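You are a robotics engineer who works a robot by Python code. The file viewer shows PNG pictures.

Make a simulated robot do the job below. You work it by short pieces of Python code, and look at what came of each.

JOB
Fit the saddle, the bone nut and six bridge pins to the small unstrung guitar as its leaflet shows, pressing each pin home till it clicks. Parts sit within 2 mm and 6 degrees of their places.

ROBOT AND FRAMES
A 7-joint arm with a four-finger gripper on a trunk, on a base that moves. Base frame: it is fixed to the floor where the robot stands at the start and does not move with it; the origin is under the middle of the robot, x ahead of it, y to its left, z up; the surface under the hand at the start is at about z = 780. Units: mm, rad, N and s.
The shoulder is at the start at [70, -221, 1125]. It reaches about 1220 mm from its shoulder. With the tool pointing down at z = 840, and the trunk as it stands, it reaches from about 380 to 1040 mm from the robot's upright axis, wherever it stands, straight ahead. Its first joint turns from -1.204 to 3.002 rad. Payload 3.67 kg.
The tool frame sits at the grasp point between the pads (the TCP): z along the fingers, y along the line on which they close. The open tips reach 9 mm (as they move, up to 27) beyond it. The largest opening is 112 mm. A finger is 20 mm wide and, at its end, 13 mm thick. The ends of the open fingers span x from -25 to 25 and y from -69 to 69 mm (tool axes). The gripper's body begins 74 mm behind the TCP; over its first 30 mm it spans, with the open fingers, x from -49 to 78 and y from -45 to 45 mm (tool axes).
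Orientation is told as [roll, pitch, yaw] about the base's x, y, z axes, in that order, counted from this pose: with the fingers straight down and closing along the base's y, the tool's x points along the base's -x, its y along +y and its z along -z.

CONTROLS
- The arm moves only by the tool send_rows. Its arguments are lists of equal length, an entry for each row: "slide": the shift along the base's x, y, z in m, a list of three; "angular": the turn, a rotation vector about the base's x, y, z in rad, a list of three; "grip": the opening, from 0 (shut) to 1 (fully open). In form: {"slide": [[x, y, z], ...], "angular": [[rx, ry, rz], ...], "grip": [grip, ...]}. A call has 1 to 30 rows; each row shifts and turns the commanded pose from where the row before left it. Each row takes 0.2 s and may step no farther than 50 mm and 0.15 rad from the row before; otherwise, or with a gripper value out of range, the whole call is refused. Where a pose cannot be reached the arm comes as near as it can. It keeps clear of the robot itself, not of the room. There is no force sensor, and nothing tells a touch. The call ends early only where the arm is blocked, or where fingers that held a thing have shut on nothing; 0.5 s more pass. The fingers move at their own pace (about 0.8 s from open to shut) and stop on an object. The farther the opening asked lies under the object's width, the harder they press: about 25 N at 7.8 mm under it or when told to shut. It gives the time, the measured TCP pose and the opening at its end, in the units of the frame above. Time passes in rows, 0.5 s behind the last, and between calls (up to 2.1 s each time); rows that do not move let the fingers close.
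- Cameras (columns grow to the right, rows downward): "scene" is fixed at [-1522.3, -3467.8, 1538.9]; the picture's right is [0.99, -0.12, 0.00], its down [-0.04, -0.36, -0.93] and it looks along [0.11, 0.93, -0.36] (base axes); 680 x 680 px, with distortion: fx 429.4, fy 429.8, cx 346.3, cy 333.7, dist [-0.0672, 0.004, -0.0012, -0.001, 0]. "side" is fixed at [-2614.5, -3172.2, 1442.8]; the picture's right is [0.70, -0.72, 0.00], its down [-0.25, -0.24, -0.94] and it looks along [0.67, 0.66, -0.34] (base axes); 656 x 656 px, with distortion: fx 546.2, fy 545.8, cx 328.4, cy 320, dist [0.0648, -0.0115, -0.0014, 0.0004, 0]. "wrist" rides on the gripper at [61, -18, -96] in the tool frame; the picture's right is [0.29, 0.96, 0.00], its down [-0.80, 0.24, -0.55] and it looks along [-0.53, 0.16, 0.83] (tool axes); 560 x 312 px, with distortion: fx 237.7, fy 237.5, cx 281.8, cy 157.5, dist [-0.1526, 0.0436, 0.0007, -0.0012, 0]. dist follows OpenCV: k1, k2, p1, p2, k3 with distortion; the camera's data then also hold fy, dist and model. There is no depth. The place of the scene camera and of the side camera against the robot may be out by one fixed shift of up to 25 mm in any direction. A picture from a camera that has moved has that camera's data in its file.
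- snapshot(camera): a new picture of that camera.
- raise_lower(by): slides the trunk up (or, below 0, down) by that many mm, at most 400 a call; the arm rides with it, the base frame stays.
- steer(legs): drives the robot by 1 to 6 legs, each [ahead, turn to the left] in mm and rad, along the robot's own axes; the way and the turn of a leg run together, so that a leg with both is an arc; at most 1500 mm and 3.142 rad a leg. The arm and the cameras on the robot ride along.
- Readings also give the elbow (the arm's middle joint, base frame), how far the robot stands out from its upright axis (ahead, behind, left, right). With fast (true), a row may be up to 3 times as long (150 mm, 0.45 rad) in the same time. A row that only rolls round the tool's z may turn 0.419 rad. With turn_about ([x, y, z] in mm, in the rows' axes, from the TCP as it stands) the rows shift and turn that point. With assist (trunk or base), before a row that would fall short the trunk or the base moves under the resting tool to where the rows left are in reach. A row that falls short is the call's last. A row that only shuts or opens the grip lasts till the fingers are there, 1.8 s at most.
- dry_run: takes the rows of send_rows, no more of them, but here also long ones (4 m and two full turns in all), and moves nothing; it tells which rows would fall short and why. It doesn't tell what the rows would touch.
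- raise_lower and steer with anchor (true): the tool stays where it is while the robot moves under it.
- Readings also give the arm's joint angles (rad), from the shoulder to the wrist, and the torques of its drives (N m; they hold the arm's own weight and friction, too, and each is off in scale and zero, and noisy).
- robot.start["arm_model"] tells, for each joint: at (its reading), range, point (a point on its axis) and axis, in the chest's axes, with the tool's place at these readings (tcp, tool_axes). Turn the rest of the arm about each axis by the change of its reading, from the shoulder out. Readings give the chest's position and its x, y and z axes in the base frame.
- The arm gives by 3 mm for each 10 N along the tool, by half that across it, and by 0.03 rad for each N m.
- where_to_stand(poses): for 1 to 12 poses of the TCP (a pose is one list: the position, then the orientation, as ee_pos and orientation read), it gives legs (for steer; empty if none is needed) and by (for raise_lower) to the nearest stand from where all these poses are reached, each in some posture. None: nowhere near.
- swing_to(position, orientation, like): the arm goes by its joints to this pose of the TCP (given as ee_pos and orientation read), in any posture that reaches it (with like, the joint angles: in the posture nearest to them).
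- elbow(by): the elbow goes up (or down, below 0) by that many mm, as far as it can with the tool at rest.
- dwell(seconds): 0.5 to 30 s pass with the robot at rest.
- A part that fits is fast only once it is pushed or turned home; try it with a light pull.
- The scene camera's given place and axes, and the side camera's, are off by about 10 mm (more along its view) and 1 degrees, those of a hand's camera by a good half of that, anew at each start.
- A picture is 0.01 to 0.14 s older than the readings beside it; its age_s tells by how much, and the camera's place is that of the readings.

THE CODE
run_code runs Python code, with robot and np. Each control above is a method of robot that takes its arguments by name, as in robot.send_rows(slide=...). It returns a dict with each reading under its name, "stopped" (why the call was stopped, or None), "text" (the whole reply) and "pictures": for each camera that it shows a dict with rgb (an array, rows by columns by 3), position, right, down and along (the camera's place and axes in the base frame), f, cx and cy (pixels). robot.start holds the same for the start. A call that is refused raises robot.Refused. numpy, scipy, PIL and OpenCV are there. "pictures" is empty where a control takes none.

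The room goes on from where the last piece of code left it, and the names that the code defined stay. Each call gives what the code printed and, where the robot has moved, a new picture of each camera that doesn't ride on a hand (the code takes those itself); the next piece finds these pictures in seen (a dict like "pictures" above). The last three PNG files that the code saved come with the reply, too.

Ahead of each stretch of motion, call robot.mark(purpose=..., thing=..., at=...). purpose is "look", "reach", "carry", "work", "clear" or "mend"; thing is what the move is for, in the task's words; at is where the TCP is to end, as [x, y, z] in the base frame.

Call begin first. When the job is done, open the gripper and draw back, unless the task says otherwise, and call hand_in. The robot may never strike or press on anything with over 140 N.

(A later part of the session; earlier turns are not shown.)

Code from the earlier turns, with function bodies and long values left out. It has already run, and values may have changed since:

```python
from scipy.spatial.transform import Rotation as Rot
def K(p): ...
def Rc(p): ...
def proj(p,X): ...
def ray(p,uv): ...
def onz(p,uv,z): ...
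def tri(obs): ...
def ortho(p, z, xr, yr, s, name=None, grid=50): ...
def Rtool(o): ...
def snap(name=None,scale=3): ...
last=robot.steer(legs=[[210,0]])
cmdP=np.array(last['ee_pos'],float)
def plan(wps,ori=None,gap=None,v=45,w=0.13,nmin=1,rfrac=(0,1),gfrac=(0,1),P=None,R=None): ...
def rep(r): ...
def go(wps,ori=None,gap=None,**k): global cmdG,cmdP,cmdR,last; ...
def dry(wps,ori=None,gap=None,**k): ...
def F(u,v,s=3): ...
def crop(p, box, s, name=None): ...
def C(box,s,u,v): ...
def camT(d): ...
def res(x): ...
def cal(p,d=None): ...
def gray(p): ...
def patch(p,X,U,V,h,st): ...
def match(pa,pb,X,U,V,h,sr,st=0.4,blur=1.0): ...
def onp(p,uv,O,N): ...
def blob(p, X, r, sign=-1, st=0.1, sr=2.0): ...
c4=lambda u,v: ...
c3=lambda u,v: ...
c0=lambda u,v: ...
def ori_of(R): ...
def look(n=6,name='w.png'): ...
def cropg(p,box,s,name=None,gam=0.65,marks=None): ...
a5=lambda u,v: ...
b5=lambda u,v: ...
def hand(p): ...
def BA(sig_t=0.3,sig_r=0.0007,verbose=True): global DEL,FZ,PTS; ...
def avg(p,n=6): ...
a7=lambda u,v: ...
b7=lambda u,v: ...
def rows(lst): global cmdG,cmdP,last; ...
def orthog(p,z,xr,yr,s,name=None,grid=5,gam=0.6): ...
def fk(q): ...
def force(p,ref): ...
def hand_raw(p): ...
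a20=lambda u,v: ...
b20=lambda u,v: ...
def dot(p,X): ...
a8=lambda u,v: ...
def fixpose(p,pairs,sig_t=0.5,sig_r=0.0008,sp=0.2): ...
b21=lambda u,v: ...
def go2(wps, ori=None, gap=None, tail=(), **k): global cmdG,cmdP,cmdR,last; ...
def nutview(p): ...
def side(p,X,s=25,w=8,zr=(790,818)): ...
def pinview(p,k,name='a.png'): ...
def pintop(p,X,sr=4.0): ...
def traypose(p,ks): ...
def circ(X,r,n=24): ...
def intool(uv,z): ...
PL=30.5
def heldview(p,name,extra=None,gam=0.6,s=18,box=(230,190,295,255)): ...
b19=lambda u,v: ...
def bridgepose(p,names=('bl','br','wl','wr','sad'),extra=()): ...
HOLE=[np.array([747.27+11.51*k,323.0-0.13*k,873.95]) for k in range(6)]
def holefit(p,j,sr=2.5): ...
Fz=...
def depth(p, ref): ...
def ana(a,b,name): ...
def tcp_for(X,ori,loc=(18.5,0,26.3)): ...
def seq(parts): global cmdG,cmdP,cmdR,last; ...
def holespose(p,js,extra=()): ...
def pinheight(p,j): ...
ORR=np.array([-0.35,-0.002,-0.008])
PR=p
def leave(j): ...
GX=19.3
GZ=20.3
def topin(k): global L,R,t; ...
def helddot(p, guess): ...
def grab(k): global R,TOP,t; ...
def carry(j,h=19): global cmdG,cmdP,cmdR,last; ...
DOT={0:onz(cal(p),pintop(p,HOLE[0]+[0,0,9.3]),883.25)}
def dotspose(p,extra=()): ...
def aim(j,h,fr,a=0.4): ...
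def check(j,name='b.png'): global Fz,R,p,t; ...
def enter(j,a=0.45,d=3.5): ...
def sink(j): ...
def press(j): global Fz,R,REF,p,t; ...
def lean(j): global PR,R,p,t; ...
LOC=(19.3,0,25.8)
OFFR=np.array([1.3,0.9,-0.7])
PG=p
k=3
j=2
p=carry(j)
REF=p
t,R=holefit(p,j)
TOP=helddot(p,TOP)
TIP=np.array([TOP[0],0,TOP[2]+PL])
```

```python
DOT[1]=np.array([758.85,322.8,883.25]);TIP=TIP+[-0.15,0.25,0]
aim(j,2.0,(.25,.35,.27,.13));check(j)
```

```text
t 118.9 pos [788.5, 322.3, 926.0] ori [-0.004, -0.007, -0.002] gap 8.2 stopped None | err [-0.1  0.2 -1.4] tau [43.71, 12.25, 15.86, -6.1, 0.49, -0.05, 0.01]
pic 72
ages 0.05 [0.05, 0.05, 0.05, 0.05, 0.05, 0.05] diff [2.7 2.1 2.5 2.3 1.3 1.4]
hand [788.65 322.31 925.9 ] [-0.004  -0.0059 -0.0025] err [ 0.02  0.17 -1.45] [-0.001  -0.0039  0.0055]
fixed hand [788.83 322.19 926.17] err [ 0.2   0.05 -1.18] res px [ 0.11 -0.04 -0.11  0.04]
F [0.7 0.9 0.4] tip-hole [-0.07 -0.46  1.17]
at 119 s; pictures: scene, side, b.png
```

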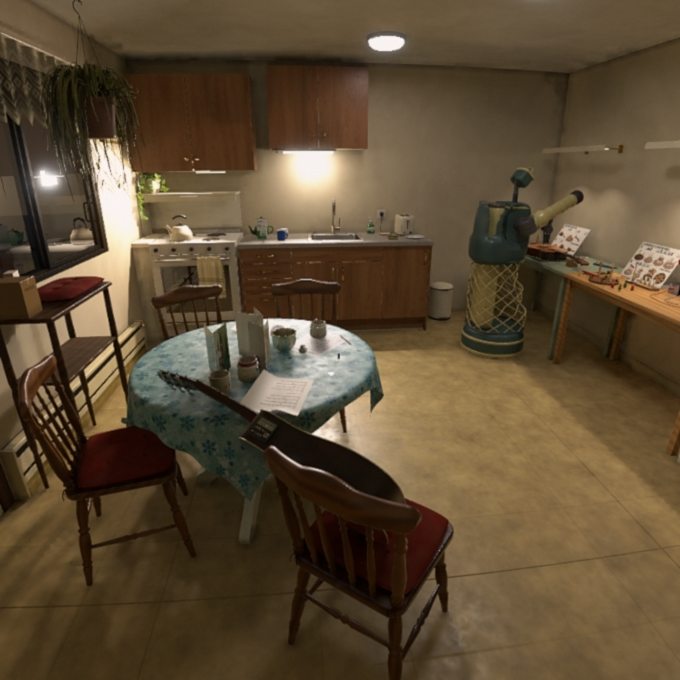

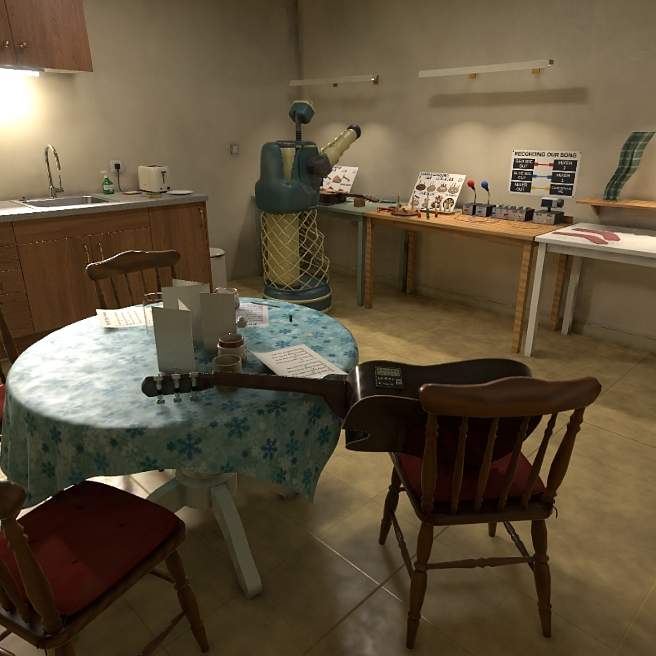

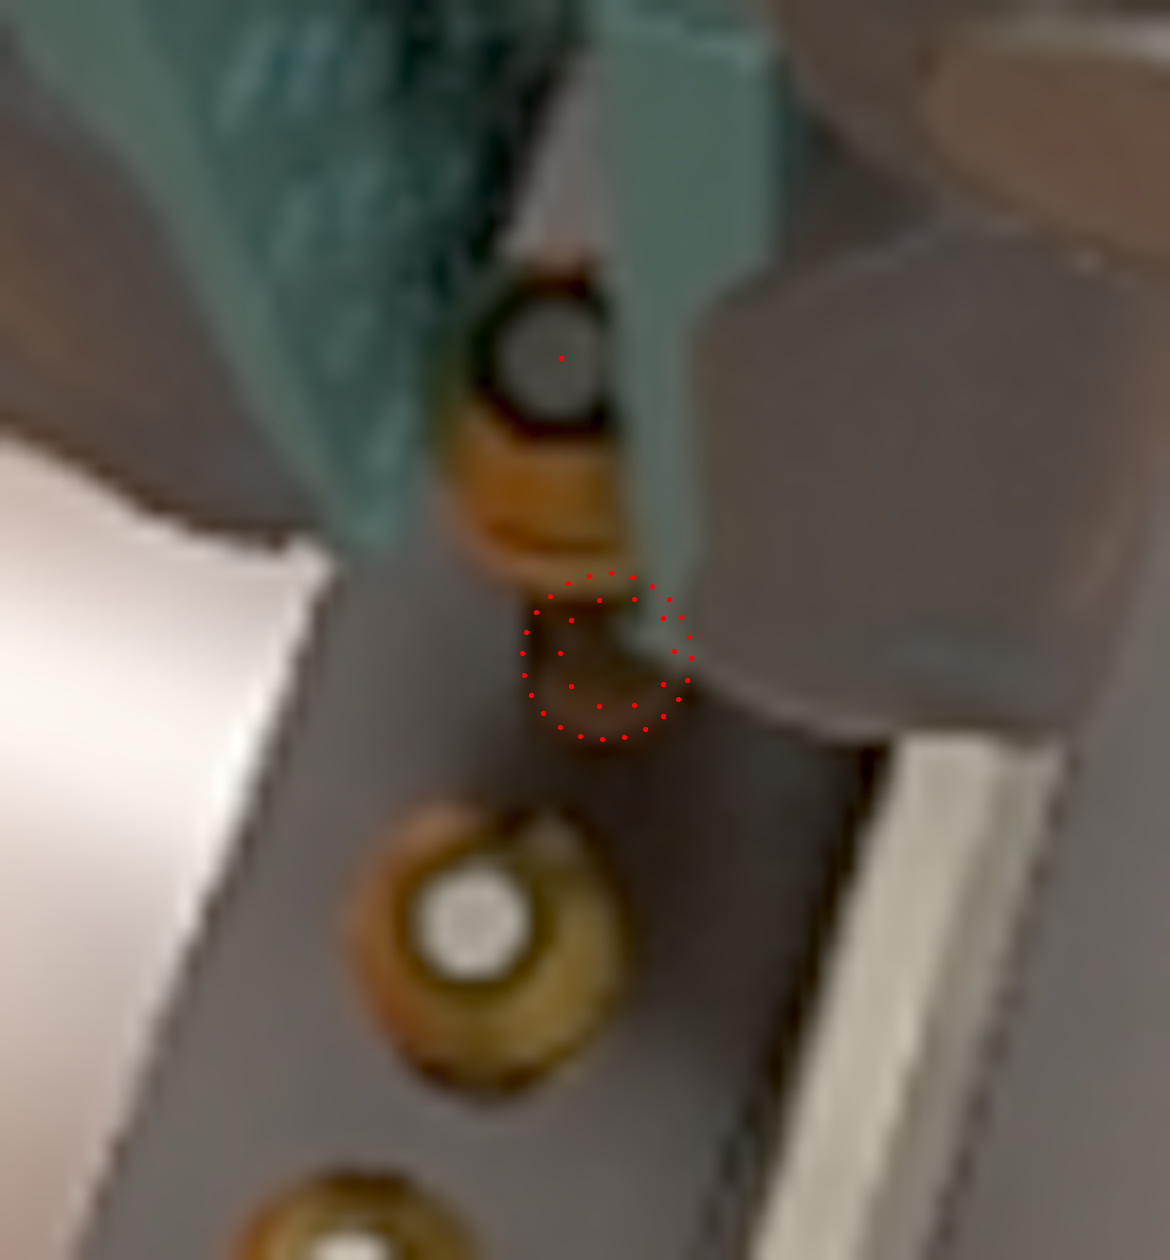

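```python
enter(j,a=0.7);check(j,'a.png')
if Fz[2]<3.5 and (t+R@TIP-HOLE[j])[2]<-2.3:
    sink(j);check(j,None);pinheight(p,j)
    cropg(p,(215,175,305,265),12,'b.png',gam=0.6,marks=proj(cal(p),[HOLE[j]+[0,0,z] for z in(0,9.3,15)]))
```

```text
t 120.0 pos [789.2, 322.8, 920.1] ori [-0.006, -0.006, -0.005] gap 8.2 stopped None | err [ 0.7  0.3 -2.5] tau [44.89, 12.14, 16.01, -5.7, 0.56, -0.1, 0.01]
pic 73
ages 0.02 [0.02, 0.02, 0.02, 0.02, 0.02, 0.02] diff [1.9 1.1 2.5 1.1 2.3 1.7]
hand [789.39 322.84 921.33] [-0.0053 -0.0067 -0.0048] err [ 0.9   0.37 -1.23] [-0.0023 -0.0047  0.0032]
fixed hand [789.46 323.   921.64] err [ 0.97  0.54 -0.93] res px [ 0.11 -0.04 -0.11  0.04]
F [ 1.5  1.4 -1. ] tip-hole [ 0.6   0.33 -3.38]
t 122.3 pos [788.7, 322.8, 919.5] ori [-0.006, -0.004, -0.005] gap 15.1 stopped None | err [ 0.6  0.5 -1.3] tau [45.02, 12.67, 16.08, -4.75, 0.62, 0.0, -0.2]
pic 74
ages 0.044 [0.044, 0.044, 0.044, 0.044, 0.044, 0.044] diff [3.1 1.1 1.4 1.1 4.3 1.2]
hand [789.04 322.41 919.23] [-0.0054 -0.0041 -0.0043] err [ 0.95  0.07 -1.57] [-0.0024 -0.0021  0.0037]
fixed hand [788.99 323.49 919.35] err [ 0.9   1.15 -1.45] res px [ 0.1   0.04 -0.08 -0.04]
F [ 2.3  2.  -1.2] tip-hole [-0.    0.81 -5.62]
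pin 2 top above bridge 17.7 miss px 0.58
at 122 s; pictures: scene, side, a.png, b.png
```

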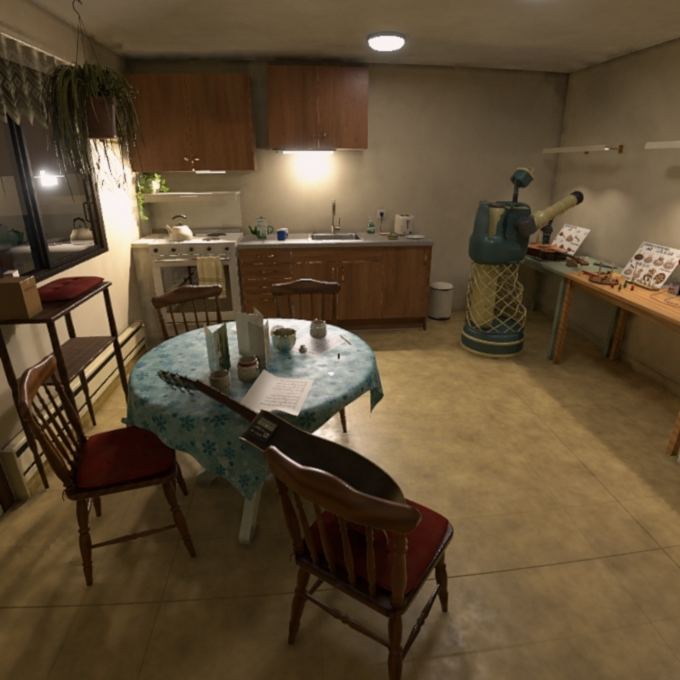

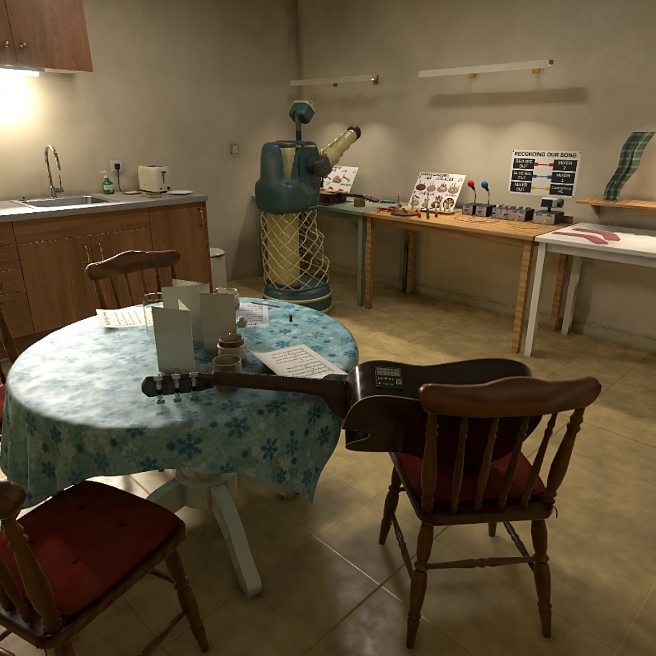

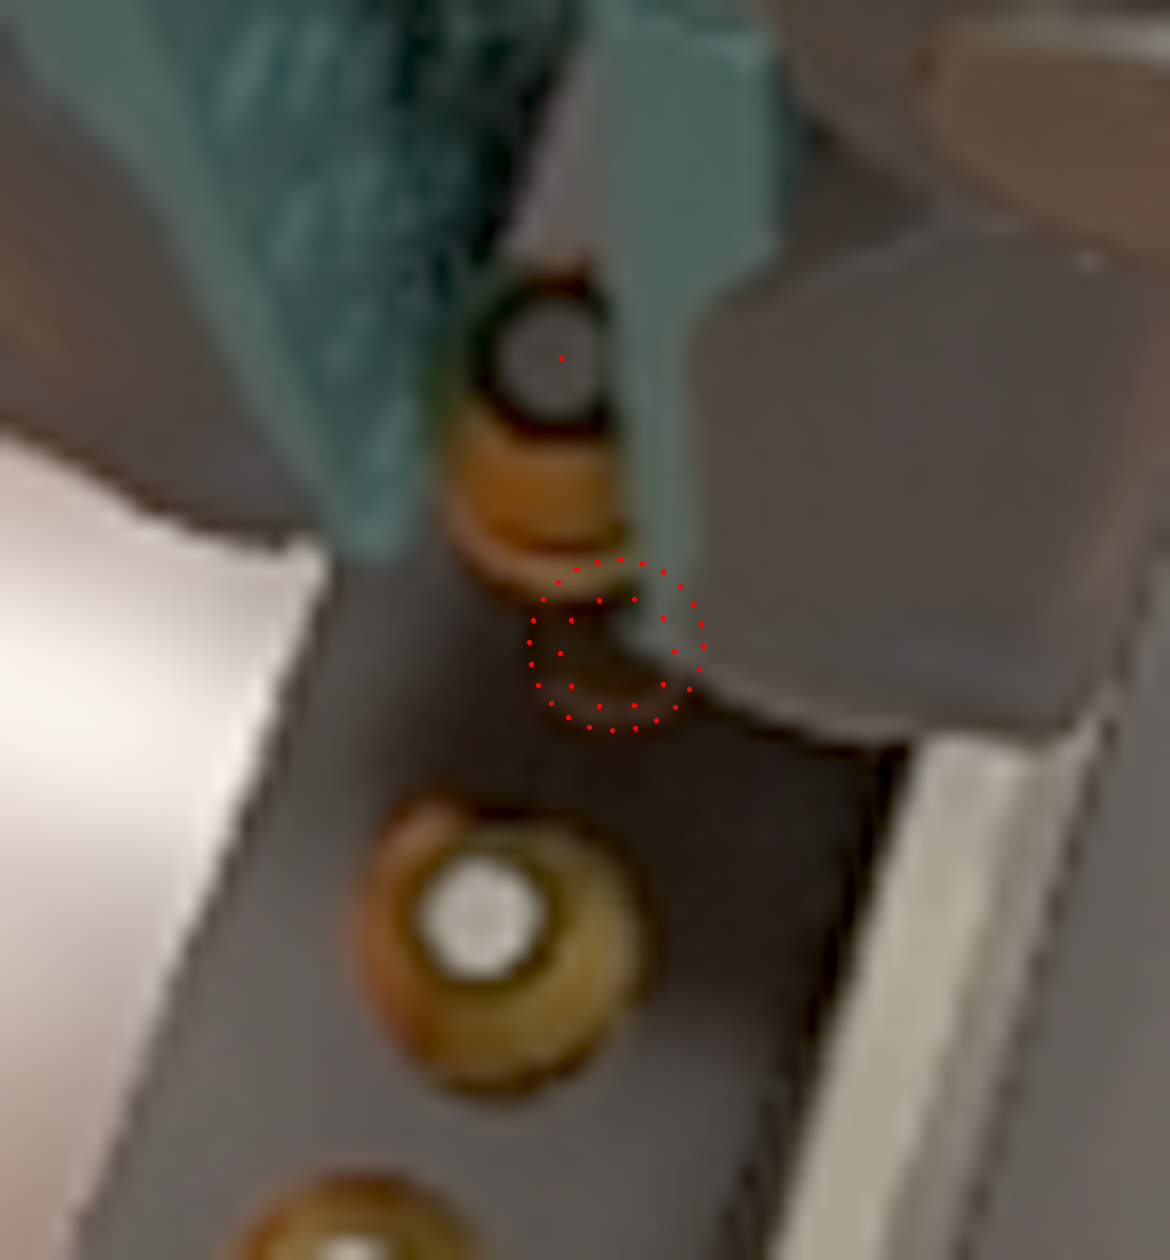

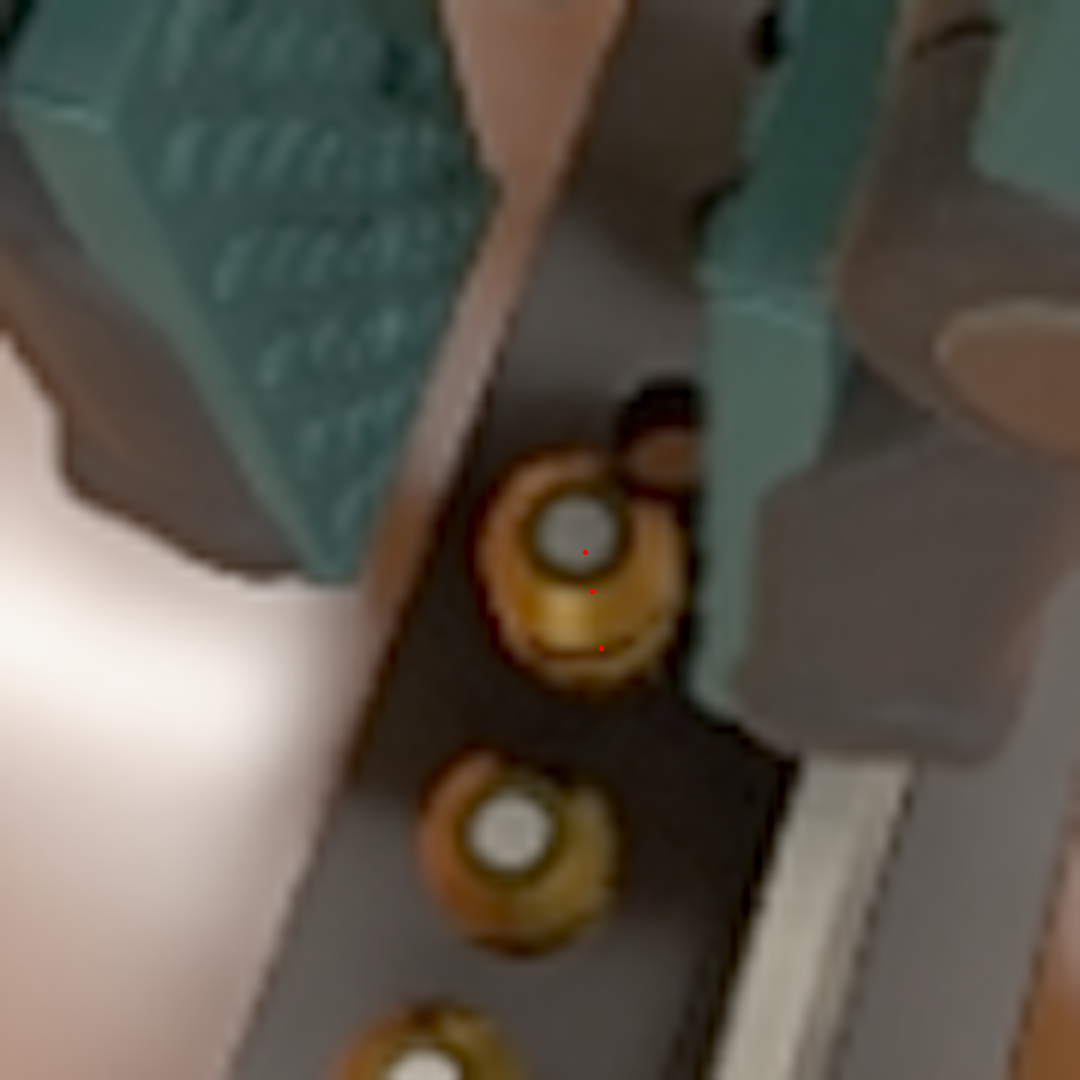

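```python
def anytop(p,X,sr=2.5):
    uv=proj(cal(p),X);u,v=np.round(uv).astype(int)
    a=p['rgbf'][v-7:v+8,u-7:u+8]
    if (a[...,1]>170).sum()>45: return blob(p,X,2.7,1,sr=sr)
    return pintop(p,X,sr=sr)
def leanpose(p,j):
    p.pop('hfix',None)
    pr=[(HOLE[k],blob(p,HOLE[k],2.85,sr=2.5)) for k in range(j+1,min(6,j+3))]
    if len(pr)<2:
        pr+=[(DOT[k],anytop(p,DOT[k])) for k in DOT if k<j and k>=j-2]
    return fixpose(p,pr,sig_t=0.7,sig_r=0.001,sp=0.25)
def lean(j):
    global p,t,R,PR
    TH=tcp_for(HOLE[j]+[0,0.4,12.0],ORR,LOC)-OFFR
    robot.mark(purpose="work",thing="bridge pin",at=(TH-[0,0,7]).round().tolist())
    seq([([cmdP[0],cmdP[1],913.5],None,None,(.45,.55)),(TH,ORR,14,(.3,.4,.3))])
    p=look(name=None);PR=p;t,R=leanpose(p,j);uv=pinheight(p,j);print('tips-hole',np.round(t+R@np.array(LOC)-HOLE[j],2))
    cropg(p,(215,175,305,265),12,'a.png',gam=0.6,marks=proj(cal(p),[HOLE[j]+[0,0,z] for z in(0,9.3,15)]))
press(j)
if t[2]<911 and Fz[2]>13: lean(j)
```

```text
t 124.3 pos [789.2, 322.7, 908.6] ori [-0.005, 0.004, -0.004] gap 0.0 stopped None | err [0.6 0.3 6.9] tau [35.99, 6.87, 10.34, -2.98, 0.11, 1.04, -0.03]
pic 75
ages 0.034 [0.034, 0.034, 0.034, 0.034, 0.034, 0.034] diff [1.1 1.2 1.8 6.5 3.6 1.4]
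hand [788.91 323.   908.49] [-0.0043  0.0042 -0.0033] err [0.32 0.61 6.79] [-0.0013  0.0062  0.0047]
fixed hand [789.56 323.1  908.89] err [0.97 0.71 7.19] res px [ 0.02 -0.05 -0.02  0.07]
F [-2.4 -5.3 18.5] fk z 908.9738031849249
t 125.7 pos [787.9, 331.1, 909.2] ori [-0.351, -0.003, -0.009] gap 13.7 stopped None | err [-0.4  0.2 -1.7] tau [42.45, 16.39, 14.5, -7.9, 0.5, -0.93, -0.06]
pic 76
ages 0.038 [0.038, 0.038, 0.038, 0.038, 0.038, 0.038] diff [3.  2.7 2.  2.8 2.5 1.1]
hand [787.26 331.67 909.51] [-0.3502 -0.0018 -0.0088] err [-1.05  0.73 -1.41] [-0.0002  0.0002 -0.0008]
fixed hand [787.55 333.05 909.39] err [-0.76  2.12 -1.53] res px [-0.1  -0.04  0.2   0.1 ]
pin 2 top above bridge 8.2 miss px 0.06
tips-hole [-2.07  1.63 11.17]
at 126 s; pictures: scene, side, a.png
```

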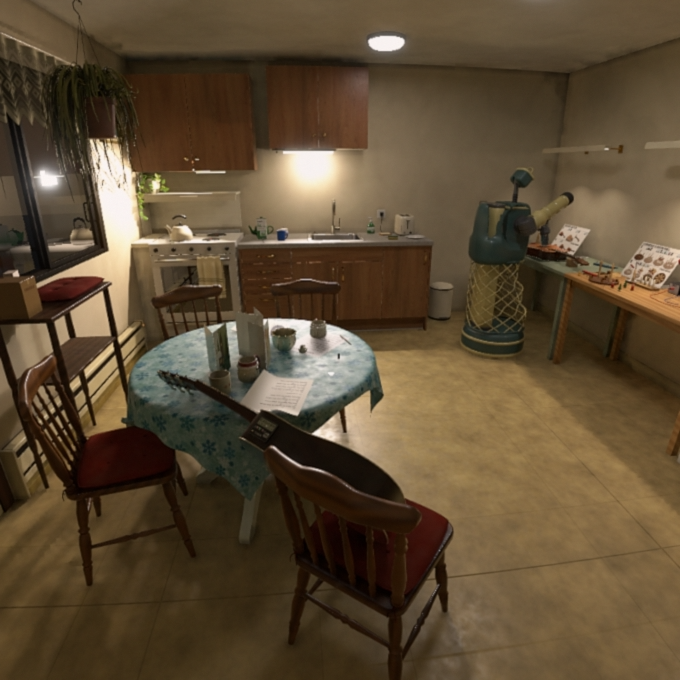

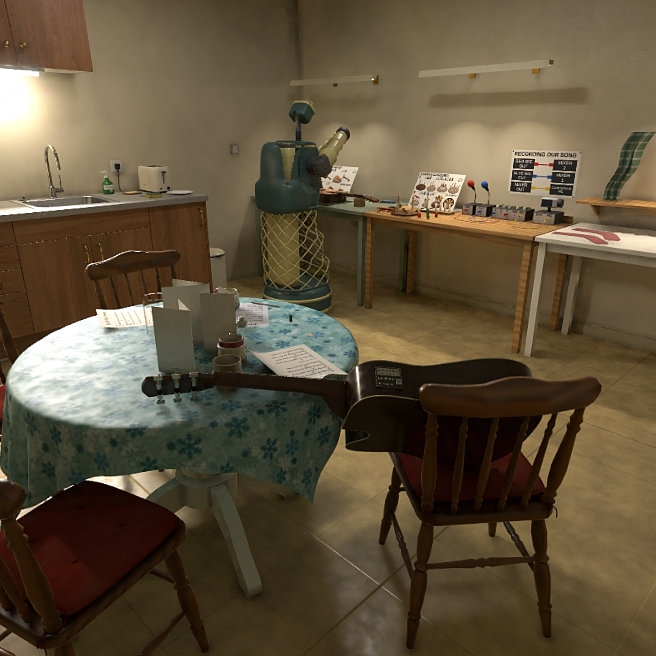

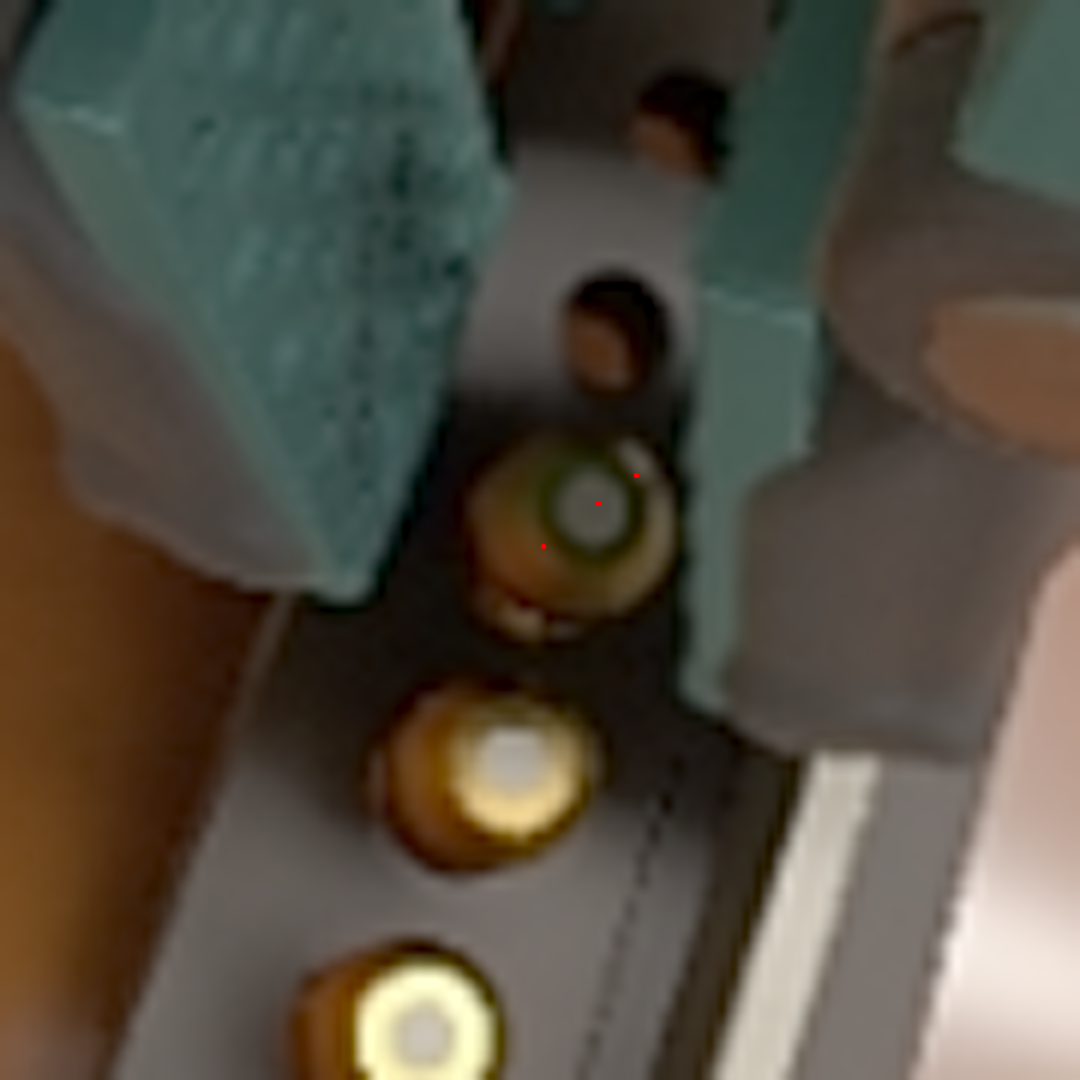

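```python
def pull(j,a=0.4):
    global p,PG
    TG=tcp_for(HOLE[j]+[0,-0.3,4.9],ORR,LOC);e=OFFR+a*((t-cmdP)-OFFR);e[2]=OFFR[2]
    robot.mark(purpose="work",thing="bridge pin",at=TG.round().tolist())
    seq([(TG-e,None,None,(.5,.3,.2)),(None,None,None,(1,)),(None,None,3,(.5,.5))])
    p=look(name=None);print('F',np.round(force(p,PR),1));PG=p
    cropg(p,(215,175,305,265),8,'a.png',gam=0.6)
    if last['finger_gap']>6:
        rows([([0,0,1.7],None)]*2)
        p=look(name=None);print('F',np.round(force(p,PR),1),'dF',np.round(force(p,PG),1))
        cropg(p,(215,175,305,265),8,'b.png',gam=0.6)
pull(j)
```

```text
t 127.2 pos [789.2, 329.6, 904.0] ori [-0.344, 0.0, -0.01] gap 8.4 stopped None | err [ 0.1 -0.1  0.2] tau [39.57, 13.7, 12.0, -5.49, 0.4, -0.68, -0.17]
pic 77
ages 0.043 [0.043, 0.043, 0.043, 0.043, 0.043, 0.043] diff [2.6 3.8 2.1 6.6 5.3 4.9]
hand [788.92 329.61 903.89] [-0.3452 -0.0004 -0.0093] err [-0.22 -0.14  0.07] [ 0.0048  0.0016 -0.0013]
F [0.7 1.1 7. ]
t 128.9 pos [789.6, 331.4, 908.4] ori [-0.349, 0.003, -0.004] gap 4.0 stopped stopped in row 2: the held thing left the tool; the commanded pose is now the measured one | err [0.5 1.7 1.2] tau [43.29, 16.14, 12.2, -5.92, 0.35, -0.86, -0.06]
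time_s: 128.9
ee_pos: [789.6, 331.4, 908.4]
orientation: [-0.349, 0.003, -0.004]
finger_gap: 4.0
joint angles: [2.046, -0.332, 1.07, 1.412, -0.974, -1.414, 1.477]
joint torques: [43.29, 16.14, 12.2, -5.92, 0.35, -0.86, -0.06]
elbow: [714.8, -18.7, 1328.9]
joints allow a turn about the tool's z of: [0.175, -4.538]
trunk travel left (down, up): [-574.0, 266.0]
robot x, y, heading: [207.7, -0.9, 0.008]
stands out: [633.0, 280.0, 458.0, 307.0]
chest position: [208.1, 0.1, 1124.4]
chest axes: [[1.0, 0.0048, -0.0001], [-0.0048, 1.0, -0.0001], [0.0001, 0.0001, 1.0]]
stopped in row 2: the held thing left the tool; the commanded pose is now the measured one
pic 78
ages 0.018 [0.018, 0.018, 0.018, 0.018, 0.018, 0.018] diff [1.8 3.3 2.  4.  1.1 1.1]
hand [789.98 330.79 908.9 ] [-0.3481  0.0028 -0.0043] err [0.85 1.04 1.67] [0.0019 0.0048 0.0037]
F [0.3 2.1 2.3] dF [-0.5  1.1 -4.7]
at 129 s; pictures: scene, side, a.png, b.png
```

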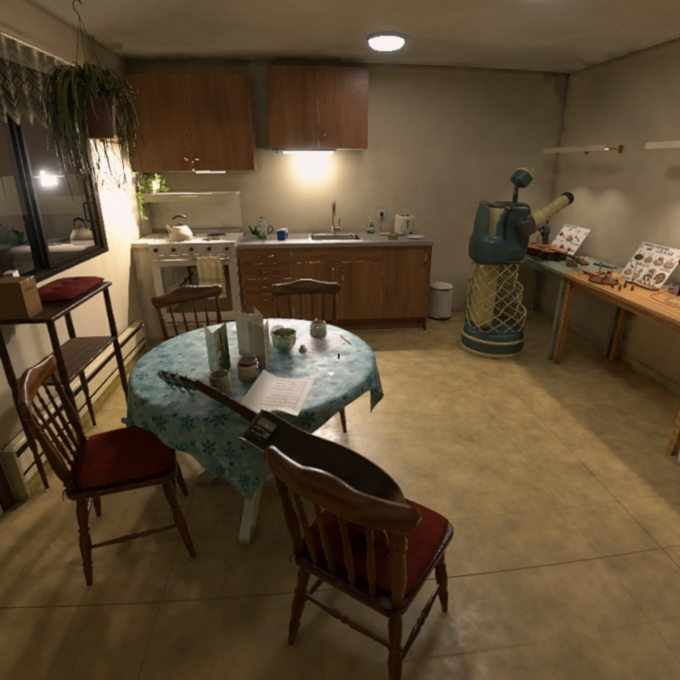

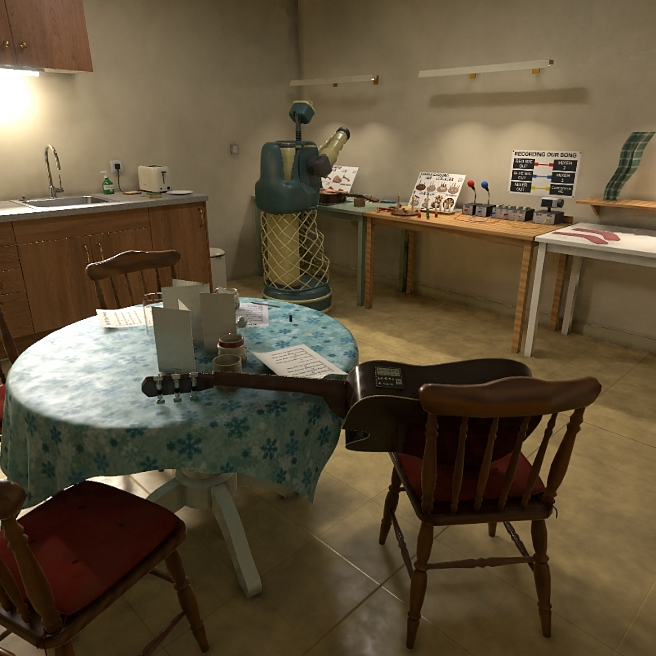

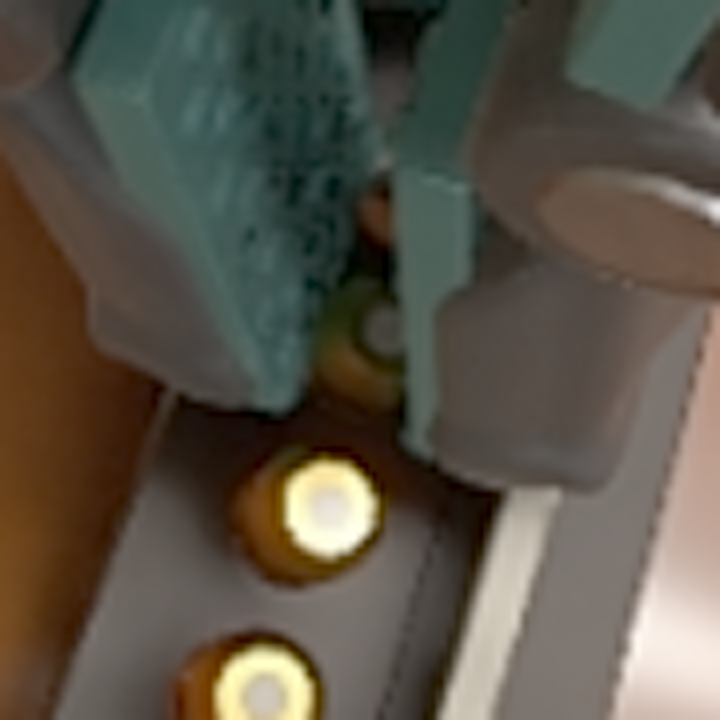

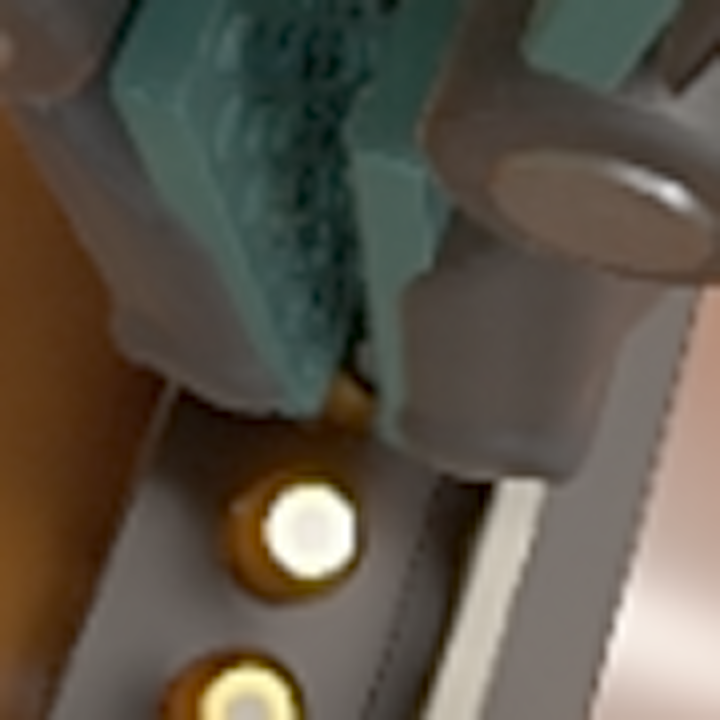

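```python
cmdP=0.5*(np.array(last['ee_pos'])+hand(p)[0]);cmdR=Rot.from_euler('xyz',[-0.3485,0.0029,-0.0042])
p=leave(j)
```

```text
t 130.9 pos [788.3, 334.3, 930.6] ori [-0.349, 0.003, -0.004] gap 18.1 stopped None | err [-1.5 -0.8 -0. ] tau [42.63, 15.59, 12.84, -8.01, 0.37, -0.57, -0.05]
pic 79
ages 0.041 [0.041, 0.041, 0.041, 0.041, 0.041, 0.041] diff [3.3 1.9 3.5 1.4 1.3 3.1]
hand [788.06 334.21 930.96] [-0.3479  0.0026 -0.0044] err [-1.74 -0.89  0.31] [ 0.0006 -0.0003 -0.0002]
fixed hand [788.31 335.1  930.76] err [-1.48  0.01  0.11] res px [-0.01  0.08  0.16  0.02 -0.11 -0.07]
pin 0 top above bridge 8.9 miss px 2.15
pin 1 top above bridge 9.1 miss px 0.3
pin 2 top above bridge 9.4 miss px 0.35
at 131 s; pictures: scene, side, a.png
```

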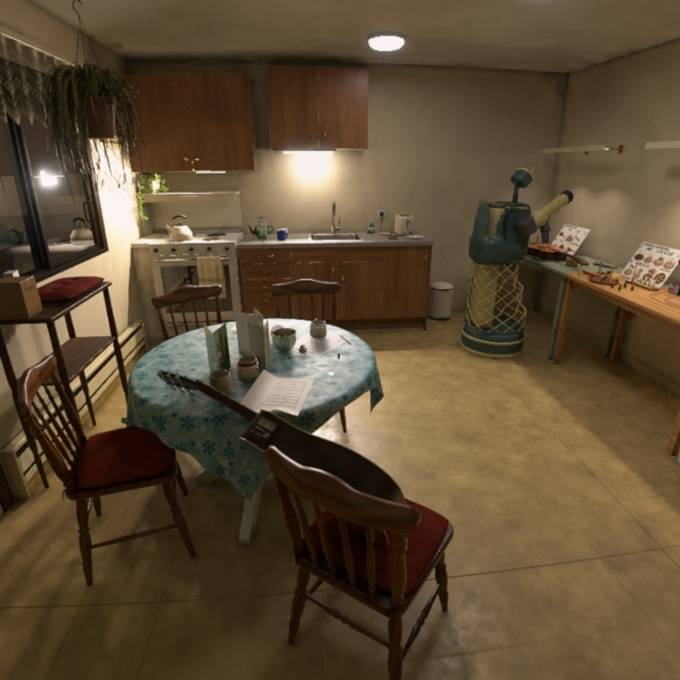

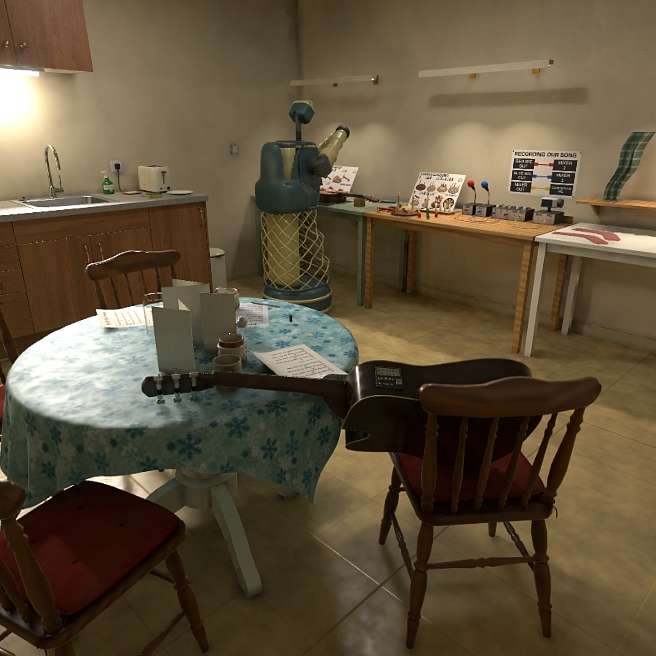

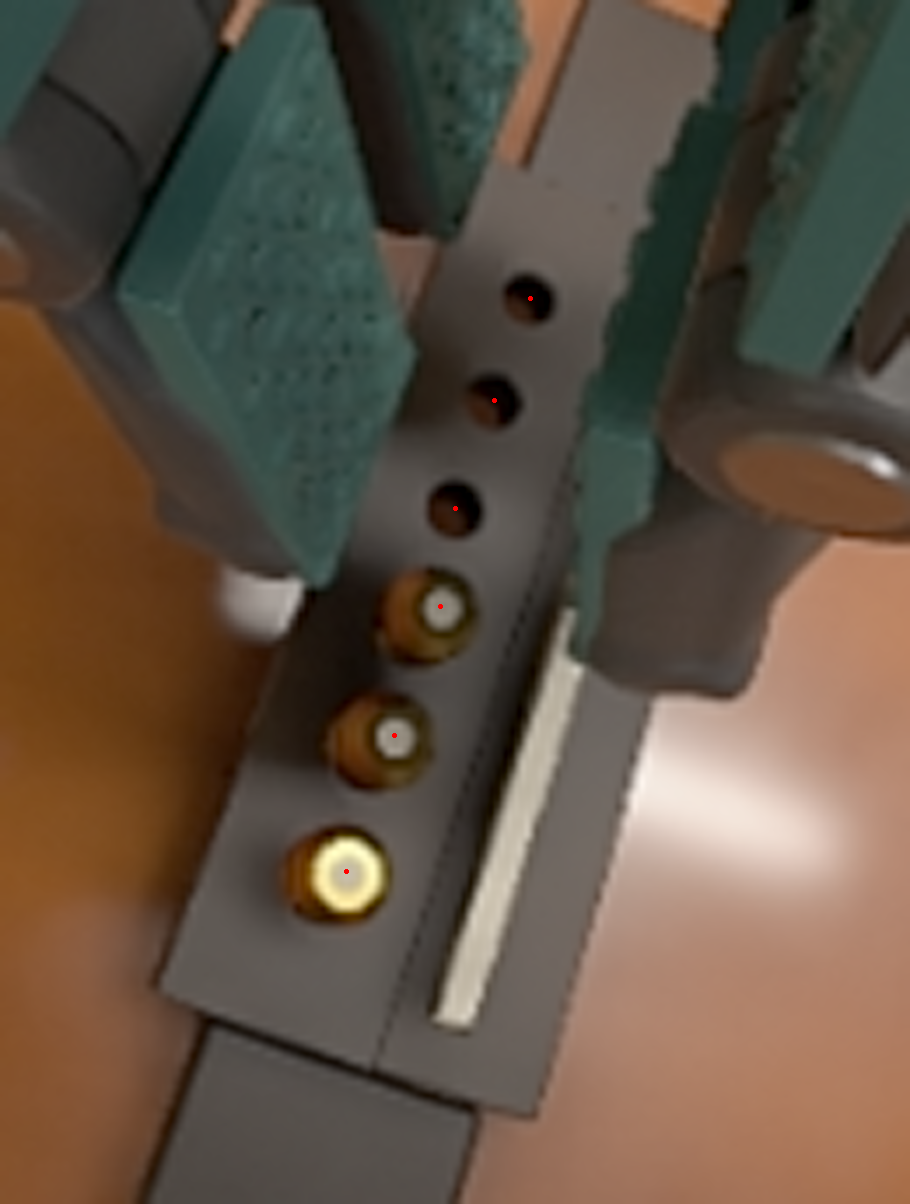

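```python
cmdP=cmdP+[-1.0,-0.4,0.6]
k=2;j=3
p=topin(k)
```

```text
t 135.1 pos [1085.5, -169.4, 844.7] ori [-0.002, -0.005, -0.296] gap 18.1 stopped None | err [ 1.4 -0.1 -1.8] tau [52.96, -2.53, 16.38, -5.28, 0.54, 0.0, -0.1]
pic 80
ages 0.034 [0.034, 0.034, 0.034, 0.034, 0.034, 0.034] diff [3.3 4.3 2.  4.3 1.1 2.8]
hand [1086.01 -169.83  844.78] [-0.0018 -0.0057 -0.2956] err [ 1.87 -0.54 -1.72] [-0.0028 -0.0067  0.0044]
fixed hand [1085.04 -170.27  844.48] err [ 0.9  -0.99 -2.02] res px [ 0.11  0.25 -0.05  0.04 -0.09 -0.33]
pin top seen [1066.34 -163.95  813.5 ] in tool [19.89  0.58 30.88]
at 135 s; pictures: scene, side, b.png
```

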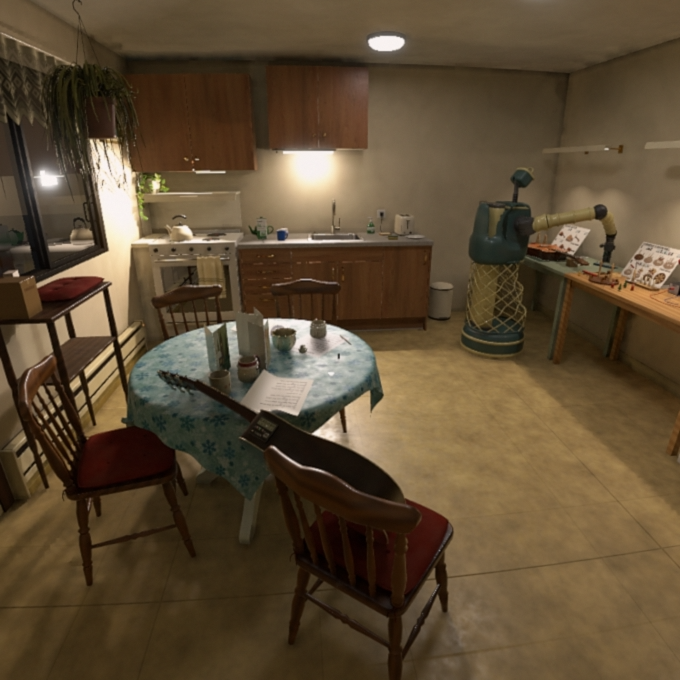

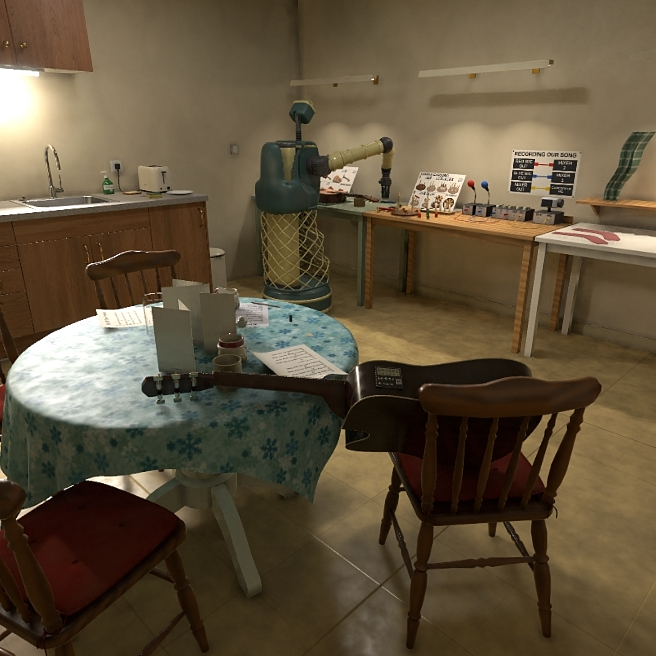

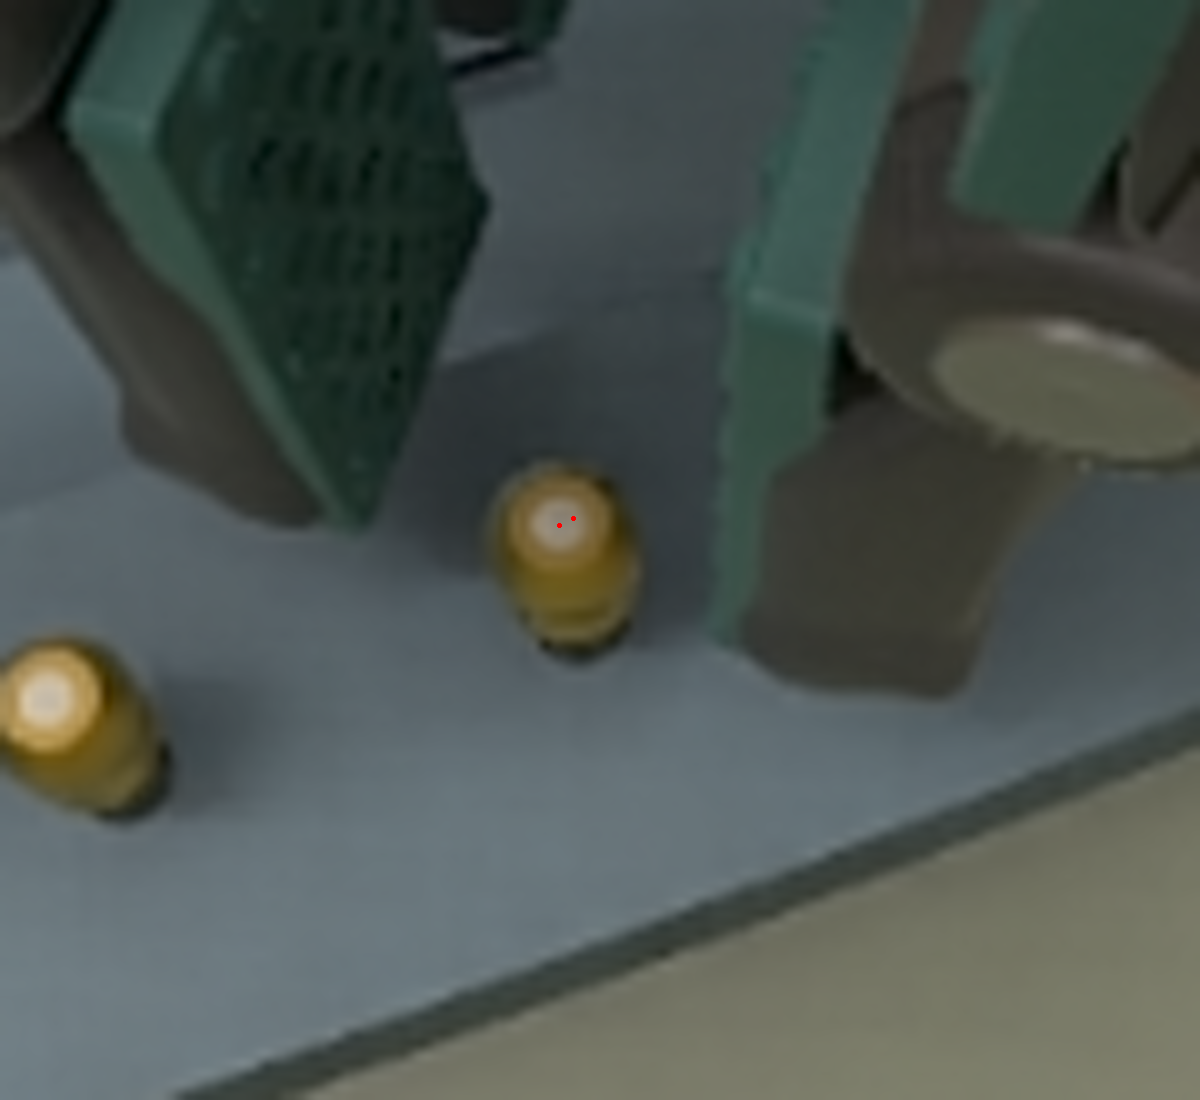

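```python
def hover(j):
    global p,REF,t,R,TOP,TIP
    p=carry(j);REF=p
    t,R=holefit(p,j);TOP=helddot(p,TOP);print(TOP);TIP=np.array([TOP[0],0,TOP[2]+PL])
    for kk in range(max(0,j-3),j): print(kk,onz(cal(p),pintop(p,HOLE[kk]+[0,0,9.3]),883.25),DOT.get(kk))
    heldview(p,'b.png',proj(cal(p),circ(HOLE[j],2.85)),box=(230,195,295,265))
p=grab(k);heldview(p,'a.png',s=10)
if 7.5<last['finger_gap']<8.8 and abs(TOP[0]-GX)<1.2 and abs(TOP[2]-GZ)<1.1: hover(j)
```

```text
t 136.8 pos [1084.9, -170.4, 832.8] ori [-0.002, -0.003, -0.305] gap 8.0 stopped None | err [ 0.9 -1.5 -2.5] tau [54.79, -1.99, 15.96, -4.83, 0.45, -0.13, -0.2]
pic 81
ages 0.04 [0.04, 0.04, 0.04, 0.04, 0.04, 0.04] diff [3.3 4.  6.4 2.2 5.3 1.7]
hand [1085.   -170.23  833.55] [-0.002  -0.0035 -0.3044] err [ 0.97 -1.29 -1.75] [-0.003  -0.0045 -0.0044]
fixed hand [1084.85 -170.25  833.15] err [ 0.82 -1.32 -2.15] res px [ 0.03  0.24 -0.04 -0.25]
top by pose [19.73564719  0.40096515 19.58129609]
top by dot [19.33564719 -0.25       19.58129609]
t 141.5 pos [800.7, 320.5, 942.8] ori [-0.001, -0.002, -0.013] gap 8.0 stopped None | err [ 0.5 -1.6 -1. ] tau [44.99, 11.98, 15.9, -7.05, 0.47, 0.06, -0.12]
pic 82
ages 0.021 [0.021, 0.021, 0.021, 0.021, 0.021, 0.021] diff [1.2 3.9 3.1 4.1 3.5 2.2]
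hand [801.7  320.42 942.72] [-0.0019 -0.0017 -0.0116] err [ 1.47 -1.69 -1.12] [ 0.0011  0.0003 -0.0036]
hole seen [781.2  321.66 873.95] score 1197
fixed hand [802.25 321.32 942.94] err [ 2.01 -0.79 -0.89] res px [0.01 0.01]
[19.28564719 -0.05       19.58129609]
0 [746.905 322.835 883.25 ] [747.305 322.935 883.25 ]
1 [758.615 322.905 883.25 ] [758.85 322.8  883.25]
2 [770.325 322.575 883.25 ] None
at 142 s; pictures: scene, side, a.png, b.png
```

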